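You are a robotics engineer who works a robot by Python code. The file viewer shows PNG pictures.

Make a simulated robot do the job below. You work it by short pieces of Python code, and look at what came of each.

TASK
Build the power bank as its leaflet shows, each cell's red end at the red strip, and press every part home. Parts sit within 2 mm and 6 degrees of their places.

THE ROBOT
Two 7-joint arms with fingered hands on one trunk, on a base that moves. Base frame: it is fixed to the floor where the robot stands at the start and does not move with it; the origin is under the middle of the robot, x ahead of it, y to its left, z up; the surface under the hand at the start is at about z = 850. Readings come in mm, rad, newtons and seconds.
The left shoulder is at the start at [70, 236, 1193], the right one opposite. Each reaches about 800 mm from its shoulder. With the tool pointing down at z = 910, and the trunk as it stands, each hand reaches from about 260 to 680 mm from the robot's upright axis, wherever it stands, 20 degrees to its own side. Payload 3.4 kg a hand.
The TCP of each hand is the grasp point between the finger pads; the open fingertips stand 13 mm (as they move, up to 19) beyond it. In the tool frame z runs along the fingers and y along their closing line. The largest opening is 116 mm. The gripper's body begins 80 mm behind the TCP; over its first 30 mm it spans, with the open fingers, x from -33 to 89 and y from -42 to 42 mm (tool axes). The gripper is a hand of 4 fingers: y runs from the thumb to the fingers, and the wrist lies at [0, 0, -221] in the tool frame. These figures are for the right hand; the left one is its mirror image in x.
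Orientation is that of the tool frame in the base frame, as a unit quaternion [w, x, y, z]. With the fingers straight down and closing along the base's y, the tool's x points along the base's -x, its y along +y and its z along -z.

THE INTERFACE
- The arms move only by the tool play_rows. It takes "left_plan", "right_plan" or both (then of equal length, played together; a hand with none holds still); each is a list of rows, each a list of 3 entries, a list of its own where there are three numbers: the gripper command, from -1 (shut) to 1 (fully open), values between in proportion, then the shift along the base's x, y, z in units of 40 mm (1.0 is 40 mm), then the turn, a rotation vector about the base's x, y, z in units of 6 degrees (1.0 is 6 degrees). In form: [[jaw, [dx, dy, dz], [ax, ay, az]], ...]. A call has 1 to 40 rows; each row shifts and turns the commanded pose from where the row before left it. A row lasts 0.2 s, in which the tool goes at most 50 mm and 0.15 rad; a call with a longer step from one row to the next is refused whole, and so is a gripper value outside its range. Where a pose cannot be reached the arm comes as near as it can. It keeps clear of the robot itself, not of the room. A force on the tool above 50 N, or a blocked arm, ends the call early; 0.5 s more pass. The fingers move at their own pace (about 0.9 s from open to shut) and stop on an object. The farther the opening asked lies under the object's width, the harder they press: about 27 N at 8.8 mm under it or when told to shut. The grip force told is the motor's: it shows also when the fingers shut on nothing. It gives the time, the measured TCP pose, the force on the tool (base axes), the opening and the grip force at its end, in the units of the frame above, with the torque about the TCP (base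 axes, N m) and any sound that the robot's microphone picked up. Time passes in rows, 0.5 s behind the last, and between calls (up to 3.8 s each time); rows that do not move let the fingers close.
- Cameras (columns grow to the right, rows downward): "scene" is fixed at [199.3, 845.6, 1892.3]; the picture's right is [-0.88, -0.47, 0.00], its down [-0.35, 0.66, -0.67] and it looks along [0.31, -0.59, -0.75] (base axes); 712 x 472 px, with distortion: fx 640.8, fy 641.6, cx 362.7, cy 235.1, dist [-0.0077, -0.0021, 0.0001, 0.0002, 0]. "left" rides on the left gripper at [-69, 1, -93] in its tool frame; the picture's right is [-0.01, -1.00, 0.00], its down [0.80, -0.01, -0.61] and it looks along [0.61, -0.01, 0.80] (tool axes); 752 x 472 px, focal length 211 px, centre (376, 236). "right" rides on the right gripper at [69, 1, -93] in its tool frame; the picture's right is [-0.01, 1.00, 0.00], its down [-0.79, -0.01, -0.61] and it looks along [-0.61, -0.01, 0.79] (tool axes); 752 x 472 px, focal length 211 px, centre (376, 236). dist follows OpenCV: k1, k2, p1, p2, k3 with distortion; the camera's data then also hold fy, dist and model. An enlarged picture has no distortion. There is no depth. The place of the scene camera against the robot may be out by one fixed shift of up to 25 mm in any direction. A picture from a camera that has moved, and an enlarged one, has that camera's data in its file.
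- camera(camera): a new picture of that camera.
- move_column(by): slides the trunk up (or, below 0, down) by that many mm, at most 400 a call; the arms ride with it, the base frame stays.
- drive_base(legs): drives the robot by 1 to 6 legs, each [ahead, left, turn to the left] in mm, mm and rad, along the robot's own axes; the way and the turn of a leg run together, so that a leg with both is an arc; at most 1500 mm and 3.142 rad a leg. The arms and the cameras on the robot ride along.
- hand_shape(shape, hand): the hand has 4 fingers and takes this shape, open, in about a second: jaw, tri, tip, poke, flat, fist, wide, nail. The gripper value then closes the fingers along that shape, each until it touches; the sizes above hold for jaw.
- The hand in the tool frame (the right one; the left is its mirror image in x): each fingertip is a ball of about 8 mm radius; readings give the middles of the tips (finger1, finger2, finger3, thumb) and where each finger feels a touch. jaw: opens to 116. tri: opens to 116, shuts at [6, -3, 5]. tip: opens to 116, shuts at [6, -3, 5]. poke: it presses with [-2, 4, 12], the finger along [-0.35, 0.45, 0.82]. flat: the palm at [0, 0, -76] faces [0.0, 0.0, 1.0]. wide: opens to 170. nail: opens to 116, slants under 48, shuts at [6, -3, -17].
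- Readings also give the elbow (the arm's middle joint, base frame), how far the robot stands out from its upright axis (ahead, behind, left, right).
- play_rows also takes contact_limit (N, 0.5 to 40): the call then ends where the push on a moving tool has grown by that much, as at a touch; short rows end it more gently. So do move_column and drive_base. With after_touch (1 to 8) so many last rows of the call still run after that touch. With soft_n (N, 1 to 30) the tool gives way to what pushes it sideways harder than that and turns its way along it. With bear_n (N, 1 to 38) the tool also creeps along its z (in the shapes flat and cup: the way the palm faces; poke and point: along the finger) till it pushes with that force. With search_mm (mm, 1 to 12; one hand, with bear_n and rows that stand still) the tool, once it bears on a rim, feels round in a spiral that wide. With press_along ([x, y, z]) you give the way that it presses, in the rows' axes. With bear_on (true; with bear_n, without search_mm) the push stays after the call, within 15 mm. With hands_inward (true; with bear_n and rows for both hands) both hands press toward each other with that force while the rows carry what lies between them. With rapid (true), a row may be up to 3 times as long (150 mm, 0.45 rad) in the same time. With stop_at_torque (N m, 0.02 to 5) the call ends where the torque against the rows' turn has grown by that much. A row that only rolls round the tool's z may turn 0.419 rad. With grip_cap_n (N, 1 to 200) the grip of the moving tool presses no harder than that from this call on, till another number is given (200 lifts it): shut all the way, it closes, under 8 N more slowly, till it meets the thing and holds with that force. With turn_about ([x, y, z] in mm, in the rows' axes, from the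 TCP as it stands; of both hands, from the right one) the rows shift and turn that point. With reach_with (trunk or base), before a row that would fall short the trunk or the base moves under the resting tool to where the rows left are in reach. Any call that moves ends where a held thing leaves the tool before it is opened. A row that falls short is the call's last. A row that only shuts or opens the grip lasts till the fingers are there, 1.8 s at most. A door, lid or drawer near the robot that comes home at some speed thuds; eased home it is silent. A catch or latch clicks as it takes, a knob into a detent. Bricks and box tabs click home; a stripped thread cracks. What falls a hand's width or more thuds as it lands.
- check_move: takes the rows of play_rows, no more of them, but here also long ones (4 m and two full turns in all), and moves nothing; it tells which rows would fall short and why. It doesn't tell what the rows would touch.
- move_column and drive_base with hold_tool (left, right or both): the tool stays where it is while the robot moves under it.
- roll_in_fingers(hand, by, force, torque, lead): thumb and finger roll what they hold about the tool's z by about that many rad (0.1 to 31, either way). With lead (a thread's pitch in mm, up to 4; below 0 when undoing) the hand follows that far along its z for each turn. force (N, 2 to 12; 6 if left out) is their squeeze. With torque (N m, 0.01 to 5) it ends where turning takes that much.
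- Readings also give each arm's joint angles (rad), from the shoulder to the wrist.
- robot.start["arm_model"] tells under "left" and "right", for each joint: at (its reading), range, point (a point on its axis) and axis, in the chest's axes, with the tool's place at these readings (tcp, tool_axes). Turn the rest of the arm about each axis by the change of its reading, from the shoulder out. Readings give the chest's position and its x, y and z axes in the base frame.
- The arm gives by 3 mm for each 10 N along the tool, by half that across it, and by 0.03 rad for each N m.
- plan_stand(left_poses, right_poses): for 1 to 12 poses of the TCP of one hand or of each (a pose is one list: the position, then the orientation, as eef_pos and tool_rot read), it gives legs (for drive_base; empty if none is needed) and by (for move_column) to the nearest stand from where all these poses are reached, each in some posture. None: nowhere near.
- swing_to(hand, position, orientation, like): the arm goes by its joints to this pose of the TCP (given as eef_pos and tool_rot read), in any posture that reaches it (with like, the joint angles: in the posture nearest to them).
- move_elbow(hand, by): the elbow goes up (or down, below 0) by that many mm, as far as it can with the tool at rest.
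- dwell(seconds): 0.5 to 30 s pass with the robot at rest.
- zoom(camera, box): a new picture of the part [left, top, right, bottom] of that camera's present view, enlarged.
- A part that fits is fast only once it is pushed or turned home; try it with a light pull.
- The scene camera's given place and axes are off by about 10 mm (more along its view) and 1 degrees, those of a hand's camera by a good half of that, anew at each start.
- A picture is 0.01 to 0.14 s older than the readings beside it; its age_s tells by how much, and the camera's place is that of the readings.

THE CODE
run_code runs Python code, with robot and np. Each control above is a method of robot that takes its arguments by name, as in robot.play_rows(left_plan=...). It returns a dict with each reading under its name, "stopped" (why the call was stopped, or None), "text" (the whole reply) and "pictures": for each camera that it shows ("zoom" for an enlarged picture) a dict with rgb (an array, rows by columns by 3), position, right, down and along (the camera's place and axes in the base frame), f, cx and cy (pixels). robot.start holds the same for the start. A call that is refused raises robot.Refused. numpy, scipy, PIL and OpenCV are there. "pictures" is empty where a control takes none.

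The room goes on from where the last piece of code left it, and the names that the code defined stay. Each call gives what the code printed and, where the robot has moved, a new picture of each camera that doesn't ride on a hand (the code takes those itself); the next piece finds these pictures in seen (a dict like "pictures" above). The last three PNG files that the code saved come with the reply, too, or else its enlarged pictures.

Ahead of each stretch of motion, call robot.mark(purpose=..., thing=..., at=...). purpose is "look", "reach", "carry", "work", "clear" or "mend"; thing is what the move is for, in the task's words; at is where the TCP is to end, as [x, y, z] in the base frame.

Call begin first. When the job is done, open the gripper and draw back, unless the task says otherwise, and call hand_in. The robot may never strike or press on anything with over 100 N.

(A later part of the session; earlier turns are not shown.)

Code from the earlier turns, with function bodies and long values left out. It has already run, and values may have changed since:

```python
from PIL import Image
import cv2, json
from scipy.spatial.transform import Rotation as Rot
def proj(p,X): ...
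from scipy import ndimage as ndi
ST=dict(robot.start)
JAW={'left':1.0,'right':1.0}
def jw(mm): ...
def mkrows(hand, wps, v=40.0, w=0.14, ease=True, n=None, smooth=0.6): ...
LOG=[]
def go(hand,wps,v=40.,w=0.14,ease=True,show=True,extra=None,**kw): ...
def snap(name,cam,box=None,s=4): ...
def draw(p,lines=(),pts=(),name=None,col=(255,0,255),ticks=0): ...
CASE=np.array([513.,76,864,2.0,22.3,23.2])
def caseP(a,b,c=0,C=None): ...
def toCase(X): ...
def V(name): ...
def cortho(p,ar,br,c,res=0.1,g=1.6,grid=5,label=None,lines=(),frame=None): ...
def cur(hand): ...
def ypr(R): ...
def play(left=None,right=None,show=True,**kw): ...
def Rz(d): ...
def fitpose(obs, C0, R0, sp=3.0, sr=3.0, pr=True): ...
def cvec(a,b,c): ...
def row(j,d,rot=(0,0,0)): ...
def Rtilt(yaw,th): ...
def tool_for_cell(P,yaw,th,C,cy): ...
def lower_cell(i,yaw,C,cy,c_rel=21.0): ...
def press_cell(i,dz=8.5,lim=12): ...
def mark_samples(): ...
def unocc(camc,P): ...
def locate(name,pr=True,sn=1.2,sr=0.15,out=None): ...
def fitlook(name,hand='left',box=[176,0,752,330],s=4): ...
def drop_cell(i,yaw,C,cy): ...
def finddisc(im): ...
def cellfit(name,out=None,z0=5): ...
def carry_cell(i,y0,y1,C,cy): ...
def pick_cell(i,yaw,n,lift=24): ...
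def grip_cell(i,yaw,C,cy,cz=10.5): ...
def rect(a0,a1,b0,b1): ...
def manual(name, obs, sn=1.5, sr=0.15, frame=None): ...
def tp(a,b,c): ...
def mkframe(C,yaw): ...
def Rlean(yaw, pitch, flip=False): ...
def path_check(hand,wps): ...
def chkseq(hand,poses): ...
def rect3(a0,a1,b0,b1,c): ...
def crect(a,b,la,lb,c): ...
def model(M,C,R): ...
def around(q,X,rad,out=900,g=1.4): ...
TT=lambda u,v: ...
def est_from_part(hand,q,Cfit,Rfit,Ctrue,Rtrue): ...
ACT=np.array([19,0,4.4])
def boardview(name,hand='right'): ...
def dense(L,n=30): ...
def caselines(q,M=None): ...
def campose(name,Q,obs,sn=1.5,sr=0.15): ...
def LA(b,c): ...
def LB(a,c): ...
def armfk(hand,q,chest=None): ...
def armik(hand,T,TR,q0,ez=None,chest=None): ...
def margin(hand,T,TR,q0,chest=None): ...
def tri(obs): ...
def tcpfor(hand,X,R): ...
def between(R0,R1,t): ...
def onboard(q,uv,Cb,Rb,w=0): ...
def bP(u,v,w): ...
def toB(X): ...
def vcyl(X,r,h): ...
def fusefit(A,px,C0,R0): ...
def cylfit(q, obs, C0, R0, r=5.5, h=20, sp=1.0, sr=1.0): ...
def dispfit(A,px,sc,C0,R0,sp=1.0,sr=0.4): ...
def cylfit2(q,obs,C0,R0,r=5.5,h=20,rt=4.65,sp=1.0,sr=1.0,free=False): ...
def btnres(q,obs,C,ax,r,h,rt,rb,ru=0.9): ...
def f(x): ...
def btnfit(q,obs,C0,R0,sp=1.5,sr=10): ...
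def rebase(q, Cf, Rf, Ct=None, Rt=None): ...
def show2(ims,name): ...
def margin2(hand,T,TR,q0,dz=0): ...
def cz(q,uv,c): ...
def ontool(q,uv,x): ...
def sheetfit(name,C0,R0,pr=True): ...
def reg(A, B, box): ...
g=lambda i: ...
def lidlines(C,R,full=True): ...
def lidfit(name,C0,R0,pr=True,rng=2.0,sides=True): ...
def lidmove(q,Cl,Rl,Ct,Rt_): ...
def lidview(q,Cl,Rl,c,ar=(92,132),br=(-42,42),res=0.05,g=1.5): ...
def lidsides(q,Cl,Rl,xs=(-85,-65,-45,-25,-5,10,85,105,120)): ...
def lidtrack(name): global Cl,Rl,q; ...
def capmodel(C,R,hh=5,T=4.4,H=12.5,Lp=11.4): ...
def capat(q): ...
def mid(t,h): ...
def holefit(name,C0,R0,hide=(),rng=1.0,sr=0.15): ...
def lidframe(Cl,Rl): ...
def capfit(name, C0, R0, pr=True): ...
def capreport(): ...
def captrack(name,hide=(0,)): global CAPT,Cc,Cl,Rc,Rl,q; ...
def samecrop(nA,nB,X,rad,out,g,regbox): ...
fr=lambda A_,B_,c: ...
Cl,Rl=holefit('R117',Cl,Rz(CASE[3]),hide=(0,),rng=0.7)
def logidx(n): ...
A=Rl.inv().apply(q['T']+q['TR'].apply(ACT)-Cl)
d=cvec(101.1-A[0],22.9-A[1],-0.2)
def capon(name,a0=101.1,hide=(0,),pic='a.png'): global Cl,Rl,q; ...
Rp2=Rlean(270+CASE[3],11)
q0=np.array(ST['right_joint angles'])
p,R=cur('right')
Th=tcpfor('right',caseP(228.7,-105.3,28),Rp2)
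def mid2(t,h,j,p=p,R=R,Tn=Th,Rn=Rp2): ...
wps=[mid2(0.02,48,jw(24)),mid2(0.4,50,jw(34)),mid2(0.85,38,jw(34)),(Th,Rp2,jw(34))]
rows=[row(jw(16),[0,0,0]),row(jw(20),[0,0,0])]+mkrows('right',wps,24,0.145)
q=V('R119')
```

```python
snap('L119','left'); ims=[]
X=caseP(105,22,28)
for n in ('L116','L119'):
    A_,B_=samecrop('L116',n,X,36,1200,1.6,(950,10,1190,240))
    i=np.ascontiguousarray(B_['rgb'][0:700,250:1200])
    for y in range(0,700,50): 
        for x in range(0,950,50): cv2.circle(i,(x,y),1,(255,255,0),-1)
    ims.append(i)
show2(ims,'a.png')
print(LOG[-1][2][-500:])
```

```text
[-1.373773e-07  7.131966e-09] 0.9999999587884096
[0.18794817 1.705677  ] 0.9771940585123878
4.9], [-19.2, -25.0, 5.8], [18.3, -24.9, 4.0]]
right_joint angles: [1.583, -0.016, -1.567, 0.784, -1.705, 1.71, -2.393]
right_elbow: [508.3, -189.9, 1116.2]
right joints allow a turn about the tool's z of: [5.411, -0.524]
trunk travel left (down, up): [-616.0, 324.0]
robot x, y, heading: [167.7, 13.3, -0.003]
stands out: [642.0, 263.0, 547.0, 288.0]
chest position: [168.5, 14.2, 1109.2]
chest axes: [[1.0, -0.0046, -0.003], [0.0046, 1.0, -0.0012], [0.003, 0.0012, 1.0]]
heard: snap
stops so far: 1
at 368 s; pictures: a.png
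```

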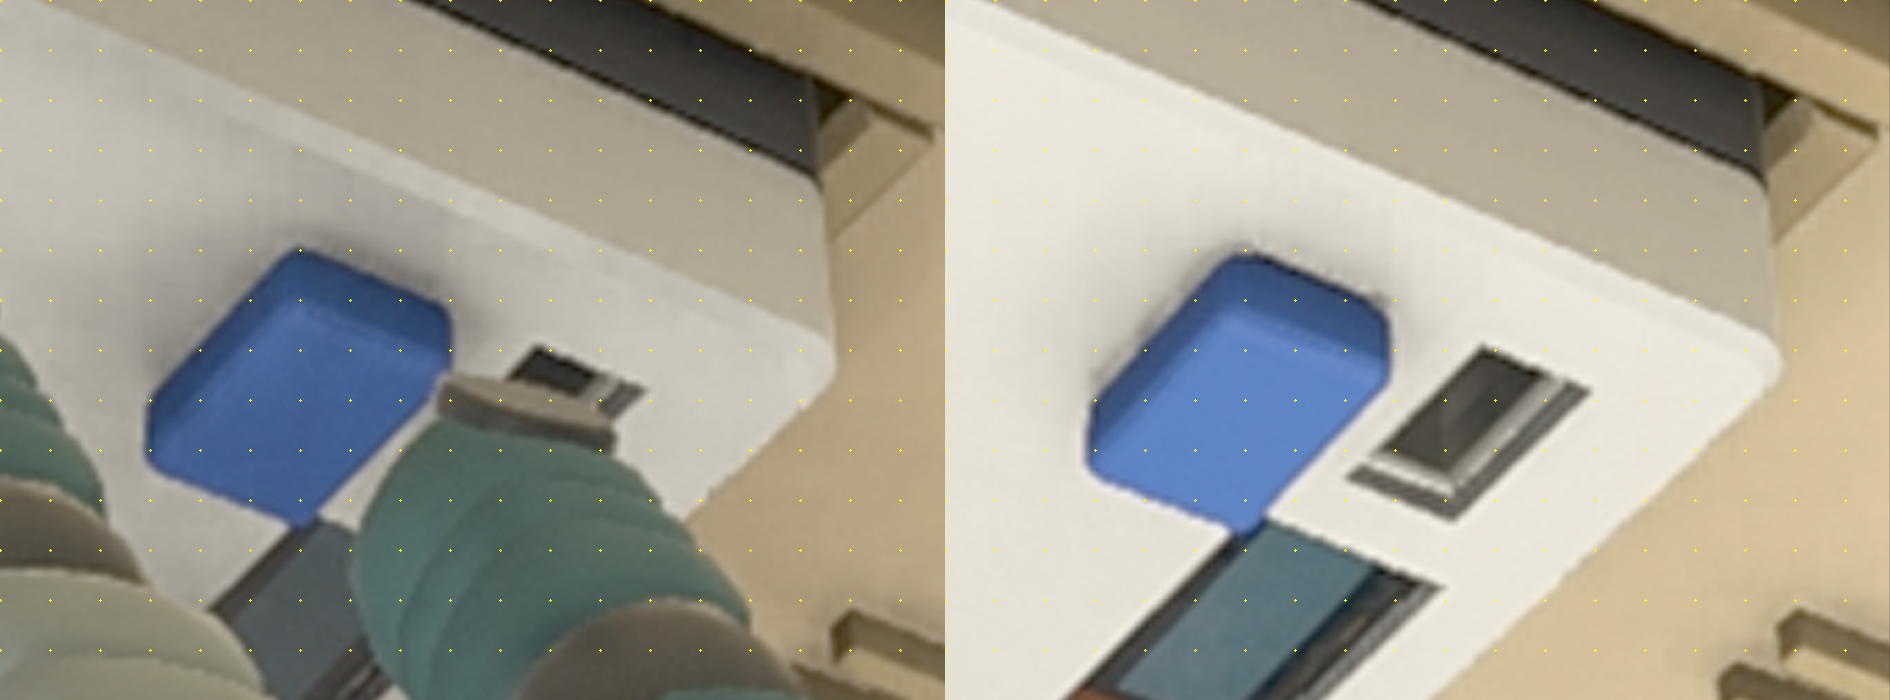

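```python
p,R=cur('right')
tgt=caseP(228.4,-104.1,10.6)
dR=Rp2*q['TR'].inv(); Tn=p+(tcpfor('right',tgt,Rp2)-q['T'])
robot.mark(purpose='reach',thing='blue cap',at=[float(x) for x in Tn])
r=go('right',[(Tn,dR*R,jw(34))],v=6,contact_limit=3)
snap('R120','right'); q=V('R120'); A=q['T']+q['TR'].apply(ACT); print(toCase(A),ypr(q['TR'])); print(ST['right_fingertips'])
Image.fromarray(cortho(q,(200,256),(-125,-45),10.5,0.06,1.3,2)).save('b.png')
def headfit(name,C0,R0,pr=True):
    q=V(name); im=ndi.gaussian_filter(q['rgb'].astype(float),(0.8,0.8,0)); bl=(im[...,2]-im[...,0]*0.3-im[...,1]*0.7)/(im.sum(2)+1); obs=[]
    def edge(P0,P1,nrm,ts,rng):
        for t in ts:
            M=np.array(P0)*(1-t)+np.array(P1)*t; s=np.linspace(-rng,rng,161)
            uv=proj(q,C0+R0.apply(M+np.outer(s,nrm))); v=ndi.map_coordinates(bl,[uv[:,1]-0.5,uv[:,0]-0.5],order=1)
            hi,lo=v[:8].mean(),v[-8:].mean()
            if hi-lo<0.08: continue
            k=np.argmax(v<(hi+lo)/2); obs.append((q,(P0,P1),uv[k]))
    edge((-5.45,-6,-0.2),(-5.45,6,-0.2),(-1,0,0),[0,.25,.5,.75,1],2.5)
    edge((5.55,-6,-5.3),(5.55,6,-5.3),(1,0,0),[0,.25,.5,.75,1],2.5)
    for sg in (1,-1): edge((-3.5,sg*8.7,-0.9),(4,sg*8.7,-0.9),(0,sg,0),[0,.25,.5,.75,1],2.5)
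    return fitpose(obs,C0,R0,sp=3,sr=0.3,pr=pr)
v=V('R99'); C_,R_=headfit('R99',caseP(229.6,-60.1,10.5),Rz(CASE[3]-90)); print('cap1 then, top against ACT',toCase(C_)-toCase(v['T']+v['TR'].apply(ACT)))
C2,R2=headfit('R120',caseP(228.4,-104.1,10.8),Rz(CASE[3]+90)); print('cap2 top against ACT',toCase(C2)-toCase(A))
```

```text
t=368.9 stopped=None
  left pos [527.5, 246.4, 985.5] ypr [ 1.2497e+02 -6.0000e-02 -3.6000e-01] F [-0.7, 0.2, -1.0] M [0.02, -0.01, 0.0] open 115.8 grip 0.0 elbow [372.7, 488.6, 1102.0]
  right pos [743.4, -35.2, 879.6] ypr [-87.98 -11.04   0.13] F [-0.2, 0.5, -0.8] M [-0.02, 0.0, -0.02] open 32.8 grip 0.0 elbow [509.7, -193.6, 1101.9]
  * right joints allow a turn about the tool's z of : [5.411, -0.524]
  est right [744.3 -33.7 879.5] case [ 228.2 -120.9   18. ] reading in case [ 227.3 -122.4   18.1]
[ 228.66567941 -103.54206479    9.40149118] [-8.80521674e+01 -1.10741991e+01  2.27102570e-02]
[[18.8, 24.7, 4.7], [-18.7, 26.3, 4.9], [-19.2, -25.0, 5.8], [18.3, -24.9, 4.0]]
pos(case) [229.52 -60.31  11.28] ypr(case) [-8.998e+01 -2.000e-02  0.000e+00] sd [0.05 0.29 0.4  0.3  0.29 0.27]
 res [ 0.03  0.03  0.01  0.03  0.01 -0.16  0.03  0.11  0.03 -0.13 -0.01 -0.01
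 -0.01 -0.04 -0.01  0.05  0.02  0.02 -0.01 -0.01]
cap1 then, top against ACT [-1.2247665   0.75752779  0.78397521]
pos(case) [ 229.42 -103.07    9.97] ypr(case) [ 9.002e+01 -4.000e-02  1.000e-02] sd [0.05 0.29 0.41 0.3  0.29 0.27]
 res [ 0.03  0.03  0.03  0.03  0.05 -0.02 -0.01 -0.01 -0.04 -0.06  0.18 -0.04
 -0.03 -0.07 -0.13 -0.21  0.07  0.04  0.07  0.1 ]
cap2 top against ACT [0.75432011 0.47530658 0.57224626]
at 369 s; pictures: scene, b.png
```

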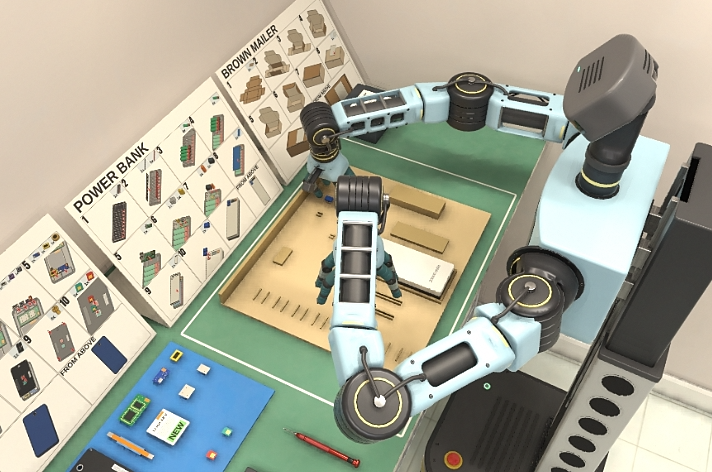

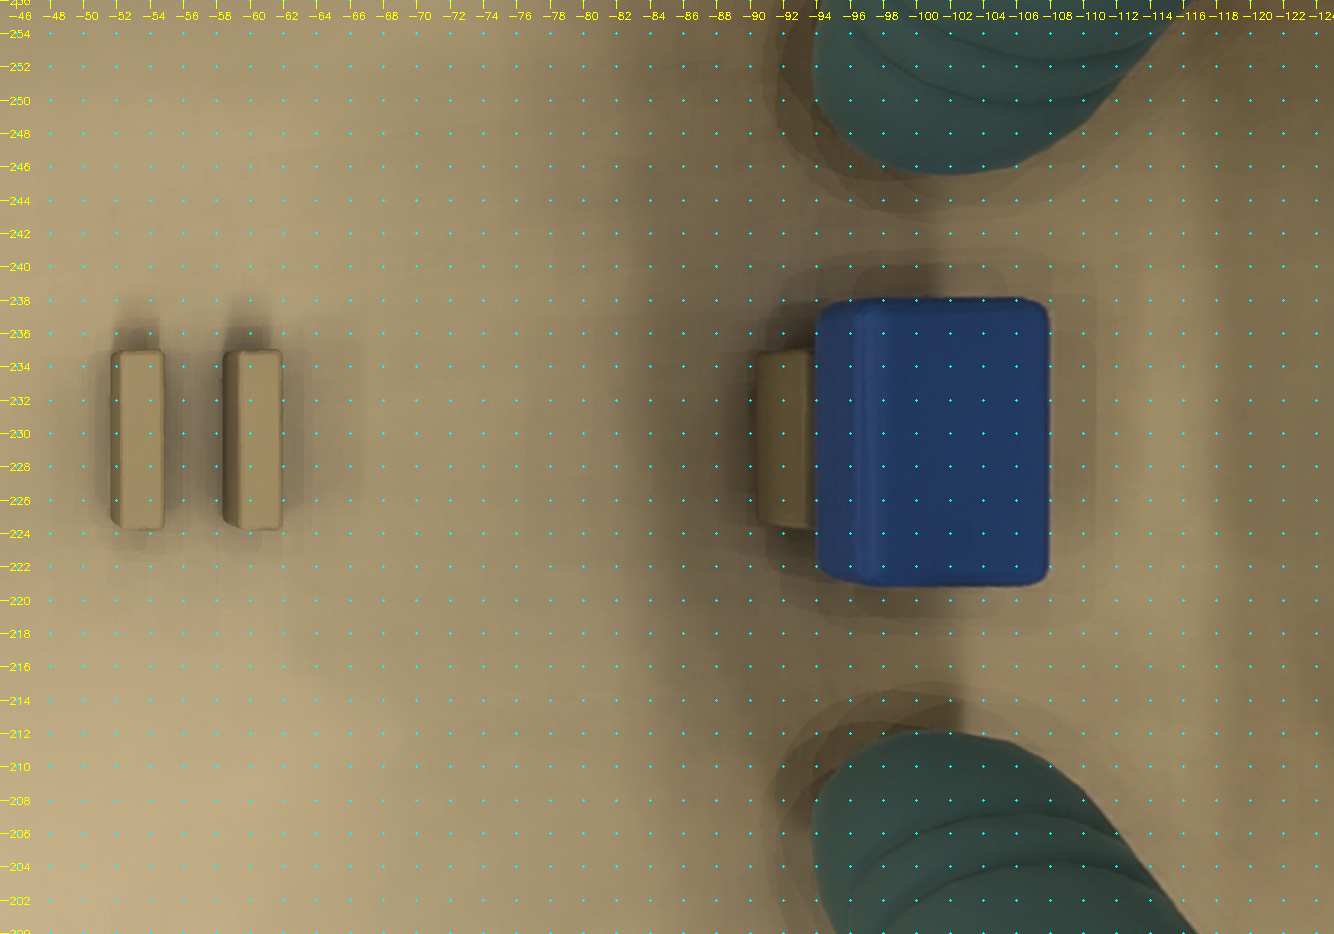

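```python
p,R=cur('right'); d=cvec(0.7,0.1,-0.9)
robot.mark(purpose='reach',thing='blue cap',at=[float(x) for x in p+d])
r=play(right=[row(jw(29),d*0.6),row(jw(25),d*0.4),row(jw(21),[0,0,0]),row(jw(16),[0,0,0]),row(-1,[0,0,0])],grip_cap_n=8)
if 13<ST['right_opening']<16.5:
    robot.mark(purpose='carry',thing='blue cap',at=[float(x) for x in p+d+np.array([0,0,18])])
    r=play(right=[row(-1,[0,0,z]) for z in (2.5,4.5,5.5,5.5)])
snap('R121','right'); q=V('R121'); A=q['T']+q['TR'].apply(ACT); print(toCase(A),ypr(q['TR'])); print(ST['right_fingertips'])
Cc,Rc=capfit('R121',A+np.array([0,0,1.0]),Rz(CASE[3]+90)); Cc,Rc=capfit('R121',Cc,Rc); print('in tool',q['TR'].inv().apply(Cc-q['T']))
Q=around(q,A+np.array([0,0,-3]),16,1200,1.7); draw(Q,capmodel(Cc,Rc,5.5,4.4,12.4),name='a.png',ticks=100)
```

```text
t=370.9 stopped=None
  left pos [527.4, 246.4, 985.5] ypr [ 1.2497e+02 -6.0000e-02 -3.6000e-01] F [0.6, 0.2, -1.2] M [0.03, -0.02, 0.02] open 115.8 grip 0.1 elbow [372.7, 488.6, 1102.0]
  right pos [744.9, -34.1, 877.2] ypr [-87.98 -11.04   0.13] F [0.2, 0.3, 0.2] M [0.04, 0.01, 0.01] open 17.0 grip 8.0 elbow [506.7, -189.8, 1099.7]
  * left_mean force : [0.09, -0.19, -0.09]
  * right_mean force : [0.0, -0.09, 0.23]
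  * right_touch : [[18.4, 7.7, 4.0], None, None, [17.8, -11.2, 3.0]]
  * right joints allow a turn about the tool's z of : [5.411, -0.524]
  est right [744.9 -33.6 878.6] case [ 228.9 -120.8   17.1] reading in case [ 228.8 -121.3   15.7]
[ 227.81497192 -103.27008962    9.48958094] [-8.80914712e+01 -1.09798880e+01  7.67796544e-02]
[[19.0, 12.5, 4.2], [-18.9, 6.9, 0.9], [-18.8, -5.6, 1.0], [19.1, -16.0, 3.7]]
pos(case) [ 227.82 -103.67   10.73] ypr(case) [90.66  0.19  0.41] sd [0.5  0.35 0.46 1.99 1.97 1.92]
 res [-0.03 -0.01]
pos(case) [ 227.82 -103.88   11.07] ypr(case) [89.55  1.11 -0.37] sd [0.5  0.29 0.41 1.82 1.74 1.27]
 res [-0.05 -0.07 -0.04  0.03  0.04  0.01  0.05]
in tool [1.80988115e+01 3.22363197e-03 2.96536095e+00]
at 371 s; pictures: scene, a.png
```

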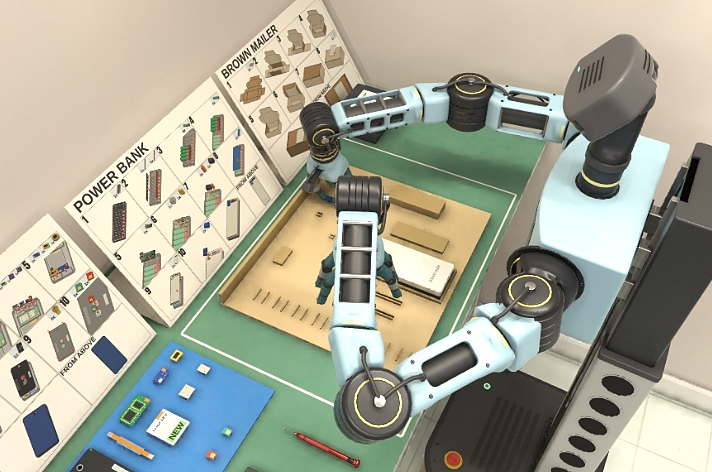

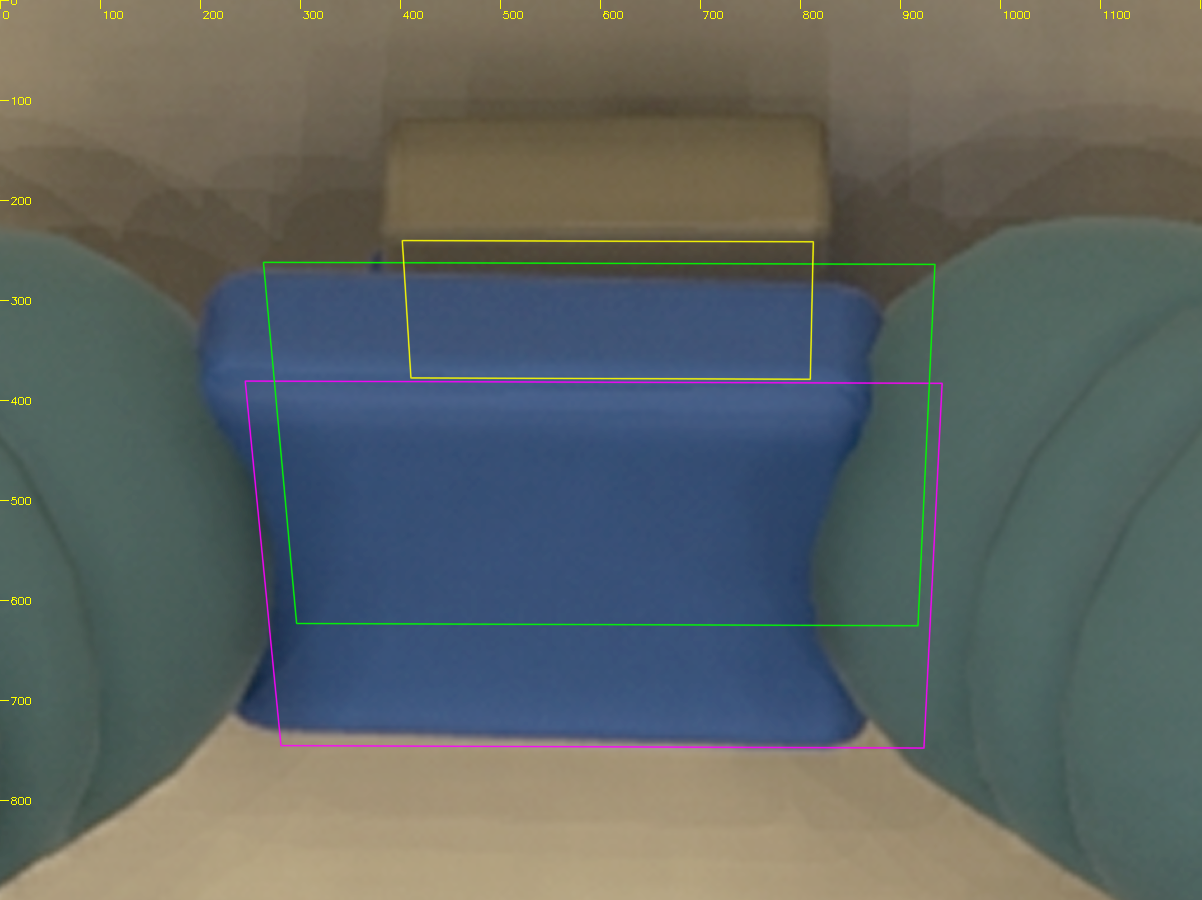

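```python
p,R=cur('right')
robot.mark(purpose='carry',thing='blue cap',at=[float(x) for x in p+np.array([0,0,18])])
r=play(right=[row(-1,[0,0,z]) for z in (2.5,4.5,5.5,5.5)])
snap('R122','right'); q=V('R122'); A=q['T']+q['TR'].apply(ACT); print(toCase(A),ypr(q['TR'])); print(ST['right_fingertips'])
Cc=A+np.array([0,0,1.5])+q['TR'].apply([-0.6,-1.4,0]); Rc=Rz(CASE[3]+90)*Rot.from_euler('x',-2,degrees=True)
Q=around(q,A+np.array([0,0,-3]),16,1200,1.7); draw(Q,capmodel(Cc,Rc,5.5,4.4,12.4),name='a.png',ticks=100)
```

```text
t=372.2 stopped=None
  left pos [527.4, 246.4, 985.5] ypr [ 1.2497e+02 -6.0000e-02 -3.6000e-01] F [-0.3, 0.0, 0.1] M [0.0, -0.05, 0.0] open 115.8 grip 0.0 elbow [372.7, 488.6, 1102.0]
  right pos [743.3, -34.5, 894.8] ypr [-87.98 -11.04   0.13] F [0.0, 0.0, -0.4] M [-0.02, 0.02, 0.0] open 16.4 grip 8.0 elbow [505.4, -192.6, 1110.5]
  * right_touch : [[19.1, 7.8, 3.1], None, None, [17.5, -11.2, 2.3]]
  * right joints allow a turn about the tool's z of : [5.411, -0.524]
  est right [744.9 -33.6 896.6] case [ 228.9 -120.8   35.1] reading in case [ 227.2 -121.7   33.3]
[ 228.46176467 -102.79375867   26.4918247 ] [-8.80061115e+01 -1.09812510e+01  3.54783886e-02]
[[19.0, 12.5, 4.2], [-18.9, 6.9, 0.9], [-18.8, -5.6, 1.0], [19.1, -16.0, 3.7]]
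at 372 s; pictures: scene, a.png
```

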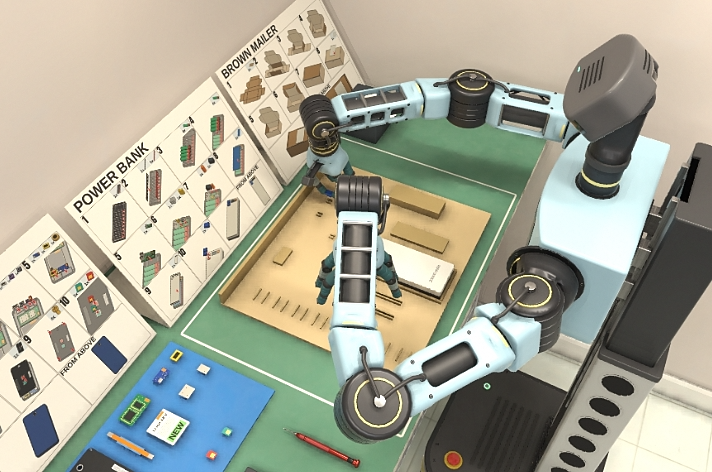

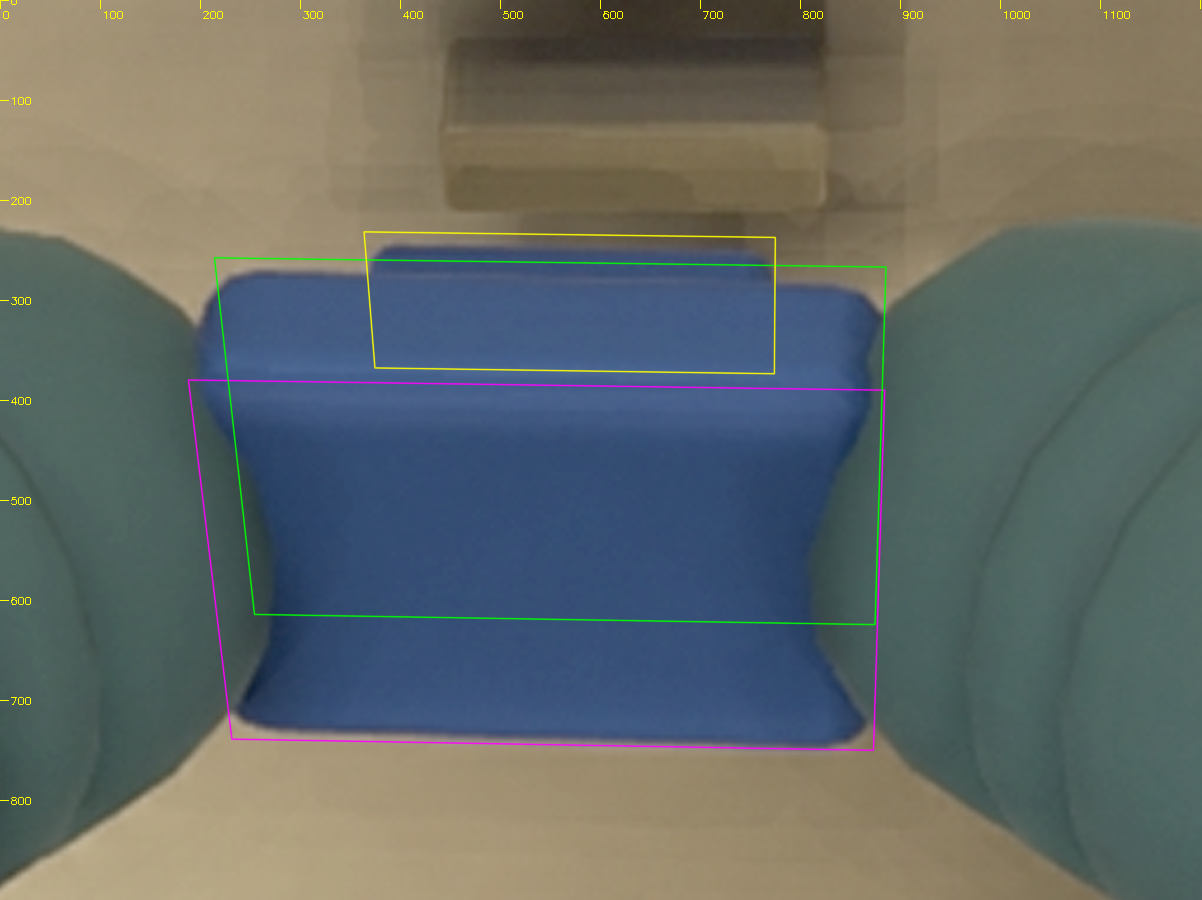

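```python
import inspect
q=V('R122')
C0,R0=Cc.copy(),Rc
Cc,Rc=capfit('R122',Cc,Rc)
print(toCase(C0),toCase(Cc),(Rz(CASE[3]).inv()*Rc).as_euler('ZYX',degrees=True))
print('in tool',q['TR'].inv().apply(Cc-q['T'])-ACT)
Q=around(q,Cc+Rc.apply([0,0,-5]),22,1000)
```

```text
pos(case) [ 226.74 -103.59   28.12] ypr(case) [89.79 -0.46 -2.25] sd [0.08 0.23 0.31 0.69 1.54 1.1 ]
 res [-0.06 -0.03  0.01  0.02  0.06 -0.03  0.    0.    0.    0.06  0.03  0.
 -0.01 -0.06  0.12  0.01 -0.06  0.03 -0.06 -0.04]
[ 227.06249454 -103.38466822   28.10526633] [ 226.73690204 -103.58546012   28.12033012] [89.78579402 -0.45571694 -2.25274637]
in tool [-1.08532105 -1.72494314 -1.44935212]
at 372 s; pictures: none, as the robot has not moved
```

```python
draw(Q,capmodel(Cc,Rc,5.5,4.4,12.4),name='a.png')
CAPT=(q['TR'].inv().apply(Cc-q['T']), q['TR'].inv()*Rc)
Tn,Rn=lidmove(q,Cc,Rc,caseP(117.4+0.6,22.8+1.6,42),Rz(CASE[3]+0.9))
print(toCase(Tn),toCase(Tn+Rn.apply(ACT)),(Rz(CASE[3]).inv()*Rn).as_euler('ZYX',degrees=True))
p0,R0=cur('right'); A0=p0+R0.apply(ACT); A1=Tn+Rn.apply(ACT)
print(toCase(A0),toCase(A1))
def mid(t,h):
    R=between(R0,Rn,t); X=A0*(1-t)+A1*t; X[2]=caseP(0,0,h)[2]; return (tcpfor('right',X,R),R,-1)
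wps=[mid(0.03,40),mid(0.25,50),mid(0.5,52),mid(0.8,52),mid(0.97,48),(Tn,Rn,-1)]
rows=mkrows('right',wps,22,0.13,True); print(len(rows))
print(robot.check_move(right_plan=rows)['text'])
print(ST['right joints'] if 'right joints' in ST else list(ST.keys()))
```

```text
[101.48683954  21.88485629  49.08198184] [119.23508866  22.51002133  41.0216579 ] [   1.43318544   11.38481831 -177.64155377]
[ 228.93574792 -102.97741257   27.21698887] [119.23508866  22.51002133  41.0216579 ]
14
every row is in reach
right fingertips at the last pose, as now bent (base frame): [[631.0, 93.0, 902.0], [594.0, 96.0, 912.0], [593.0, 109.0, 913.0], [629.0, 121.0, 903.0]]
['stopped', 'text', 'time', 'left_eef_pos', 'left_tool_rot', 'left_contact_force', 'left_moment', 'left_opening', 'left_grip_force', 'left_shape', 'left_fingertips', 'left_joint angles', 'left_elbow', 'right_eef_pos', 'right_tool_rot', 'right_contact_force', 'right_moment', 'right_opening', 'right_grip_force', 'right_shape', 'right_fingertips', 'right_joint angles', 'right_elbow', 'trunk travel left (down, up)', 'robot x, y, heading', 'stands out', 'chest position', 'chest axes', 'pictures', 'arm_model', "left joints allow a turn about the tool's z of", "right joints allow a turn about the tool's z of", 'left_mean force', 'left_touch', 'right_mean force', 'heard', 'stopped in row 5 (left hand)', 'stopped in row 8 (left hand)', 'stopped in row 4 (left hand)', 'stops so far', 'stopped in leg 1', 'stopped in row 5 (right hand)', 'right_touch', 'right hand out of reach, approached as far as the arm can', 'stopped in row 6 (right hand)', 'stopped in row 2 (left hand)', 'stopped in row 3 (left hand)', 'stopped in row 6 (left hand)', 'stopped in row 4 (right hand)', 'stopped in row 7 (left hand)', 'stopped in row 2 (right hand)', 'stopped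 in row 12 (right hand)', 'stopped in row 10 (right hand)', 'stopped in row 7 (right hand)', 'stopped in row 9 (right hand)', 'stopped in row 8 (right hand)']
at 372 s; pictures: scene, a.png
```

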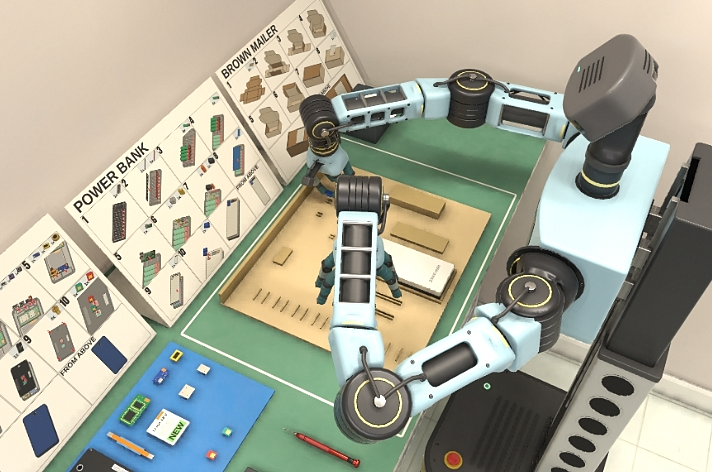

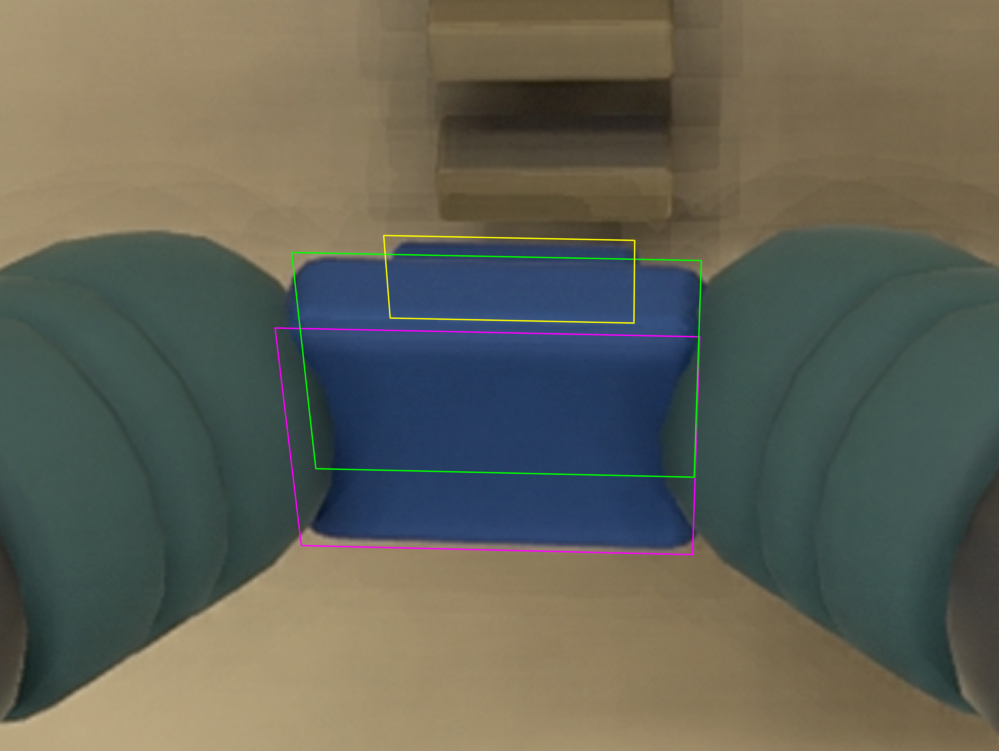

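```python
robot.mark(purpose='carry',thing='second cap',at=[float(x) for x in Tn])
r=go('right',wps,v=22,w=0.13)
snap('R123','right'); snap('L123','left')
Cl_prev=Cl.copy()
Cl=caseP(0.6,1.5,24.3)
P=captrack('R123',hide=(0,1))
print(toCase(Cl))
Q=around(q,Cl+Rl.apply([112,22.8,0]),32,1100)
a=draw(Q,capmodel(Cc,Rc,5.5,4.4,12.4)+lidlines(Cl,Rl))
show2([a,around(V('L123'),caseP(112,22,32),36,1100)['rgb']],'a.png')
```

```text
t=375.4 stopped=None
  left pos [527.4, 246.5, 985.4] ypr [ 1.2497e+02 -6.0000e-02 -3.6000e-01] F [0.2, 0.7, 0.1] M [-0.02, 0.0, -0.01] open 115.8 grip 0.1 elbow [373.4, 484.3, 1102.7]
  right pos [613.8, 104.7, 909.8] ypr [-176.56  -11.54   -2.08] F [-0.3, 0.4, -0.1] M [-0.01, 0.02, 0.03] open 16.4 grip 7.8 elbow [504.6, -163.7, 1096.8]
  * right_touch : [[19.2, 8.0, 3.8], None, None, [17.8, -11.0, 2.7]]
  * right joints allow a turn about the tool's z of : [3.491, -2.443]
  est right [612.8 104.8 910.6] case [101.5  21.9  49.1] reading in case [102.5  21.8  48.3]
pos(case) [109.52   1.94  24.23] ypr(case) [ 0.05 -0.02  0.05] sd [0.25 0.16 0.41 0.15 0.15 0.13]
 res [ 2.37  2.37 -1.25  0.07 -0.03 -0.02 -0.02 -0.01 -0.11 -0.1  -0.05 -0.1
  0.03 -0.02 -0.02 -0.02  0.07  0.03  0.08  0.09 -0.1   0.   -0.04 -0.04]
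pos(case) [109.2    1.78  23.68] ypr(case) [ 0.04 -0.02  0.03] sd [0.25 0.15 0.41 0.15 0.15 0.13]
 res [ 0.01 -0.01  0.08  0.03 -0.1   0.02 -0.02 -0.03 -0.05 -0.05  0.   -0.01
 -0.03  0.02  0.04 -0.03  0.06  0.04  0.05 -0.    0.04 -0.02  0.02 -0.04
 -0.02]
plug bottom in lid frame [119.01  23.47   4.7 ] top [118.9   23.48  17.09] ypr [ 1.32 -0.52 -0.05]
[ 0.19659868  1.70538923 23.64973553]
at 375 s; pictures: scene
```

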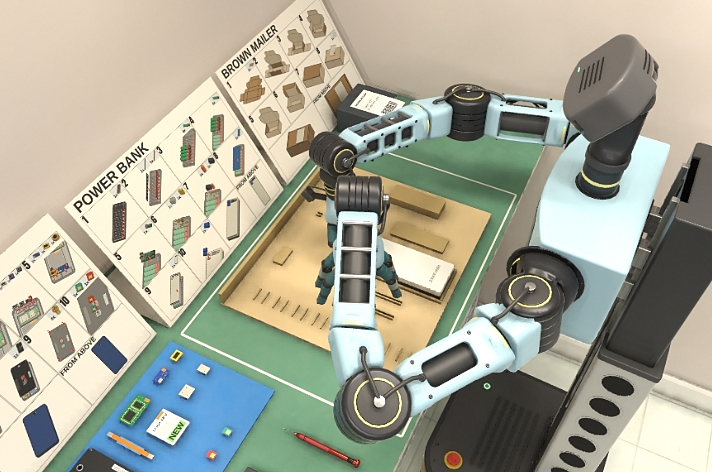

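View a.png

```text
The path a.png is not an absolute path, it should start with `/`. Maybe you meant /a.png?
```

```python
import os; print(os.getcwd())
show2([a,around(V('L123'),caseP(112,22,32),36,1100)['rgb']],'b.png')
```

```text
/workdir/runs/start0
at 375 s; pictures: none, as the robot has not moved
```

View /workdir/runs/start0/b.png

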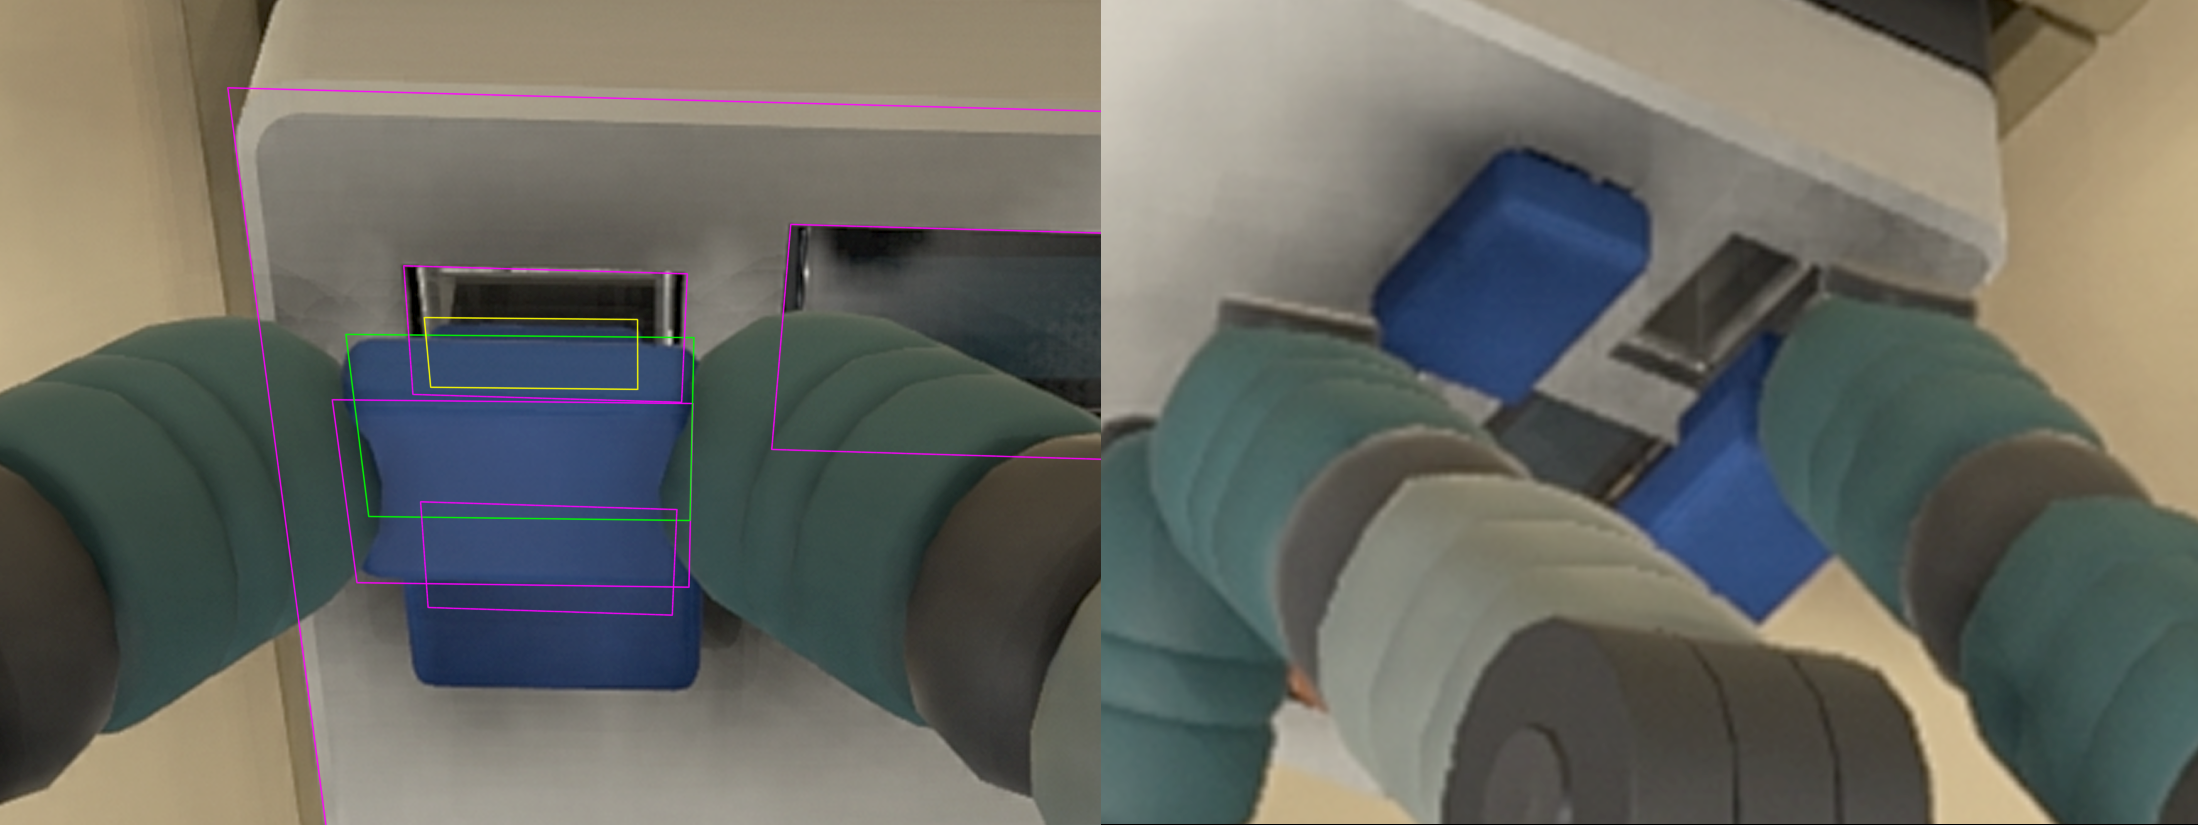

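```python
def capgo(Pt,yaw=1.0,v=6,**kw):
    Rt_=Rl*Rz(yaw); Ct=Cl+Rl.apply(Pt)+Rt_.apply([0,0,12.4])
    Tn,Rn=lidmove(q,Cc,Rc,Ct,Rt_)
    robot.mark(purpose='carry',thing='second cap',at=[float(x) for x in Tn])
    return go('right',[(Tn,Rn,-1)],v=v,w=0.05,**kw)
r=capgo([117.45,22.75,1.0],1.0,v=3,contact_limit=2)
snap('R124','right'); snap('L124','left')
P=captrack('R124',hide=(0,1)); print(toCase(Cl))
Q=around(q,Cl+Rl.apply([115,22.8,0]),24,1000)
a=draw(Q,capmodel(Cc,Rc,5.5,4.4,12.4)+lidlines(Cl,Rl))
Image.fromarray(np.hstack([a,around(V('L124'),caseP(115,22,28),26,1000)['rgb']])).save('a.png')
```

```text
t=376.4 stopped=None
  left pos [527.4, 246.3, 985.5] ypr [ 1.2497e+02 -6.0000e-02 -3.6000e-01] F [0.1, 0.8, -0.4] M [0.02, 0.0, -0.01] open 115.8 grip 0.0 elbow [373.4, 484.3, 1102.7]
  right pos [611.6, 104.9, 906.0] ypr [-176.97  -12.     -2.51] F [-1.0, 0.1, 0.1] M [0.01, 0.02, 0.02] open 16.4 grip 8.4 elbow [502.0, -170.0, 1092.4]
  * right_touch : [[19.0, 7.3, 3.8], None, None, [18.9, -10.9, 4.4]]
  * right joints allow a turn about the tool's z of : [3.491, -2.443]
  est right [611.4 104.1 907. ] case [100.1  21.2  45.5] reading in case [100.3  22.1  44.5]
pos(case) [109.62   1.01  25.58] ypr(case) [ 0.01 -0.06  0.05] sd [0.42 0.3  0.67 0.15 0.15 0.13]
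 res [ 0.6   0.6   0.55  0.55 -0.97  0.59 -0.04 -0.04 -0.08 -0.08 -0.37 -0.13
  0.46  0.46 -1.81 -1.81 -1.81 -1.81  0.07  0.07  0.07  0.08  0.01  0.01
 -0.03 -0.03]
pos(case) [109.41   0.35  25.29] ypr(case) [ 0.06 -0.01  0.03] sd [0.25 0.15 0.39 0.15 0.15 0.13]
 res [ 0.04  0.03  0.01  0.02 -0.09 -0.06  0.01 -0.01 -0.05  0.03 -0.04 -0.01
 -0.05  0.06 -0.    0.02 -0.01  0.03  0.06  0.01  0.03  0.04 -0.02  0.02
 -0.05]
plug bottom in lid frame [116.81  22.83   0.52] top [116.89  22.94  12.92] ypr [ 0.22  0.36 -0.52]
[ 0.41404568  0.23116596 25.27128599]
Traceback (most recent call last):
  File "code281", line 11, in <module>
    Image.fromarray(np.hstack([a,around(V('L124'),caseP(115,22,28),26,1000)['rgb']])).save('a.png')
                    ~~~~~~~~~^^^^^^^^^^^^^^^^^^^^^^^^^^^^^^^^^^^^^^^^^^^^^^^^^^^^^^^
ValueError: all the input array dimensions except for the concatenation axis must match exactly, but along dimension 0, the array at index 0 has size 748 and the array at index 1 has size 749
at 376 s; pictures: scene, 5135_zoom.png, 5136_zoom.png, 5137_zoom.png
```

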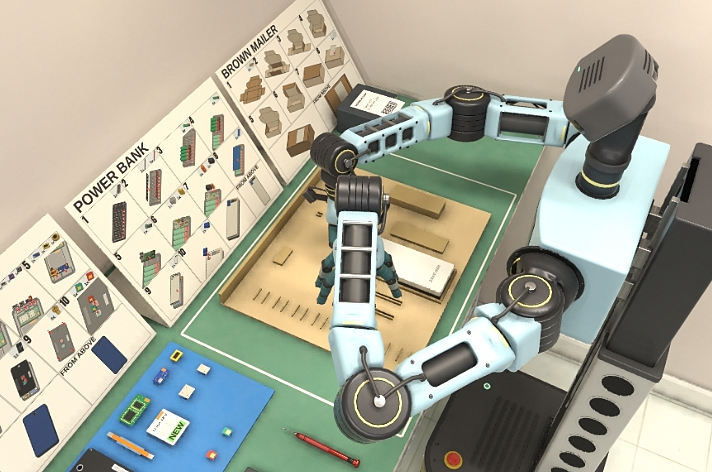

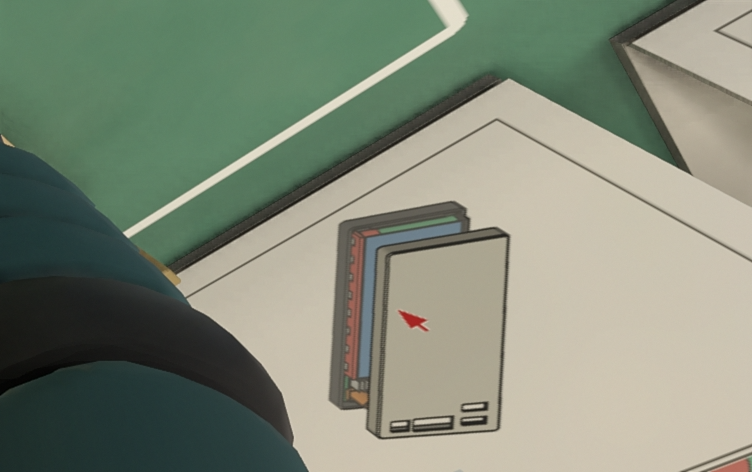

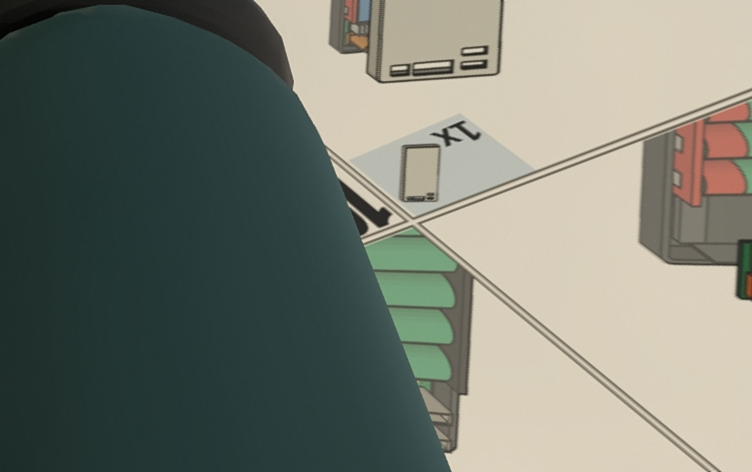

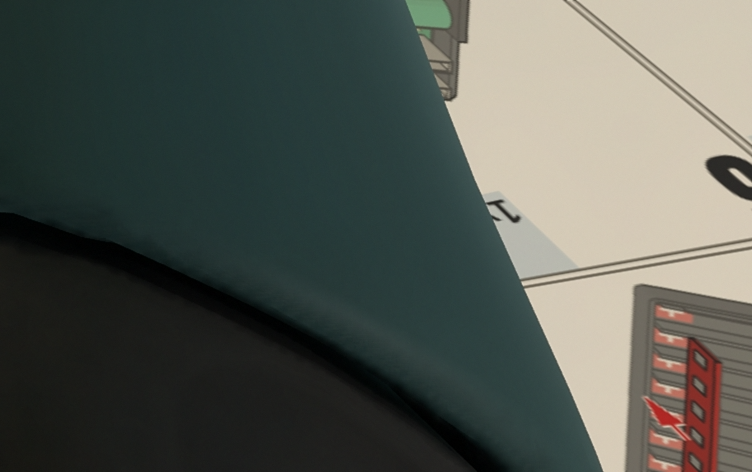

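```python
show2([a,around(V('L124'),caseP(115,22,28),26,1000)['rgb']],'c.png')
Image.fromarray(np.array(Image.open('c.png'))).save('a.png')
```

```text
at 376 s; pictures: none, as the robot has not moved
```

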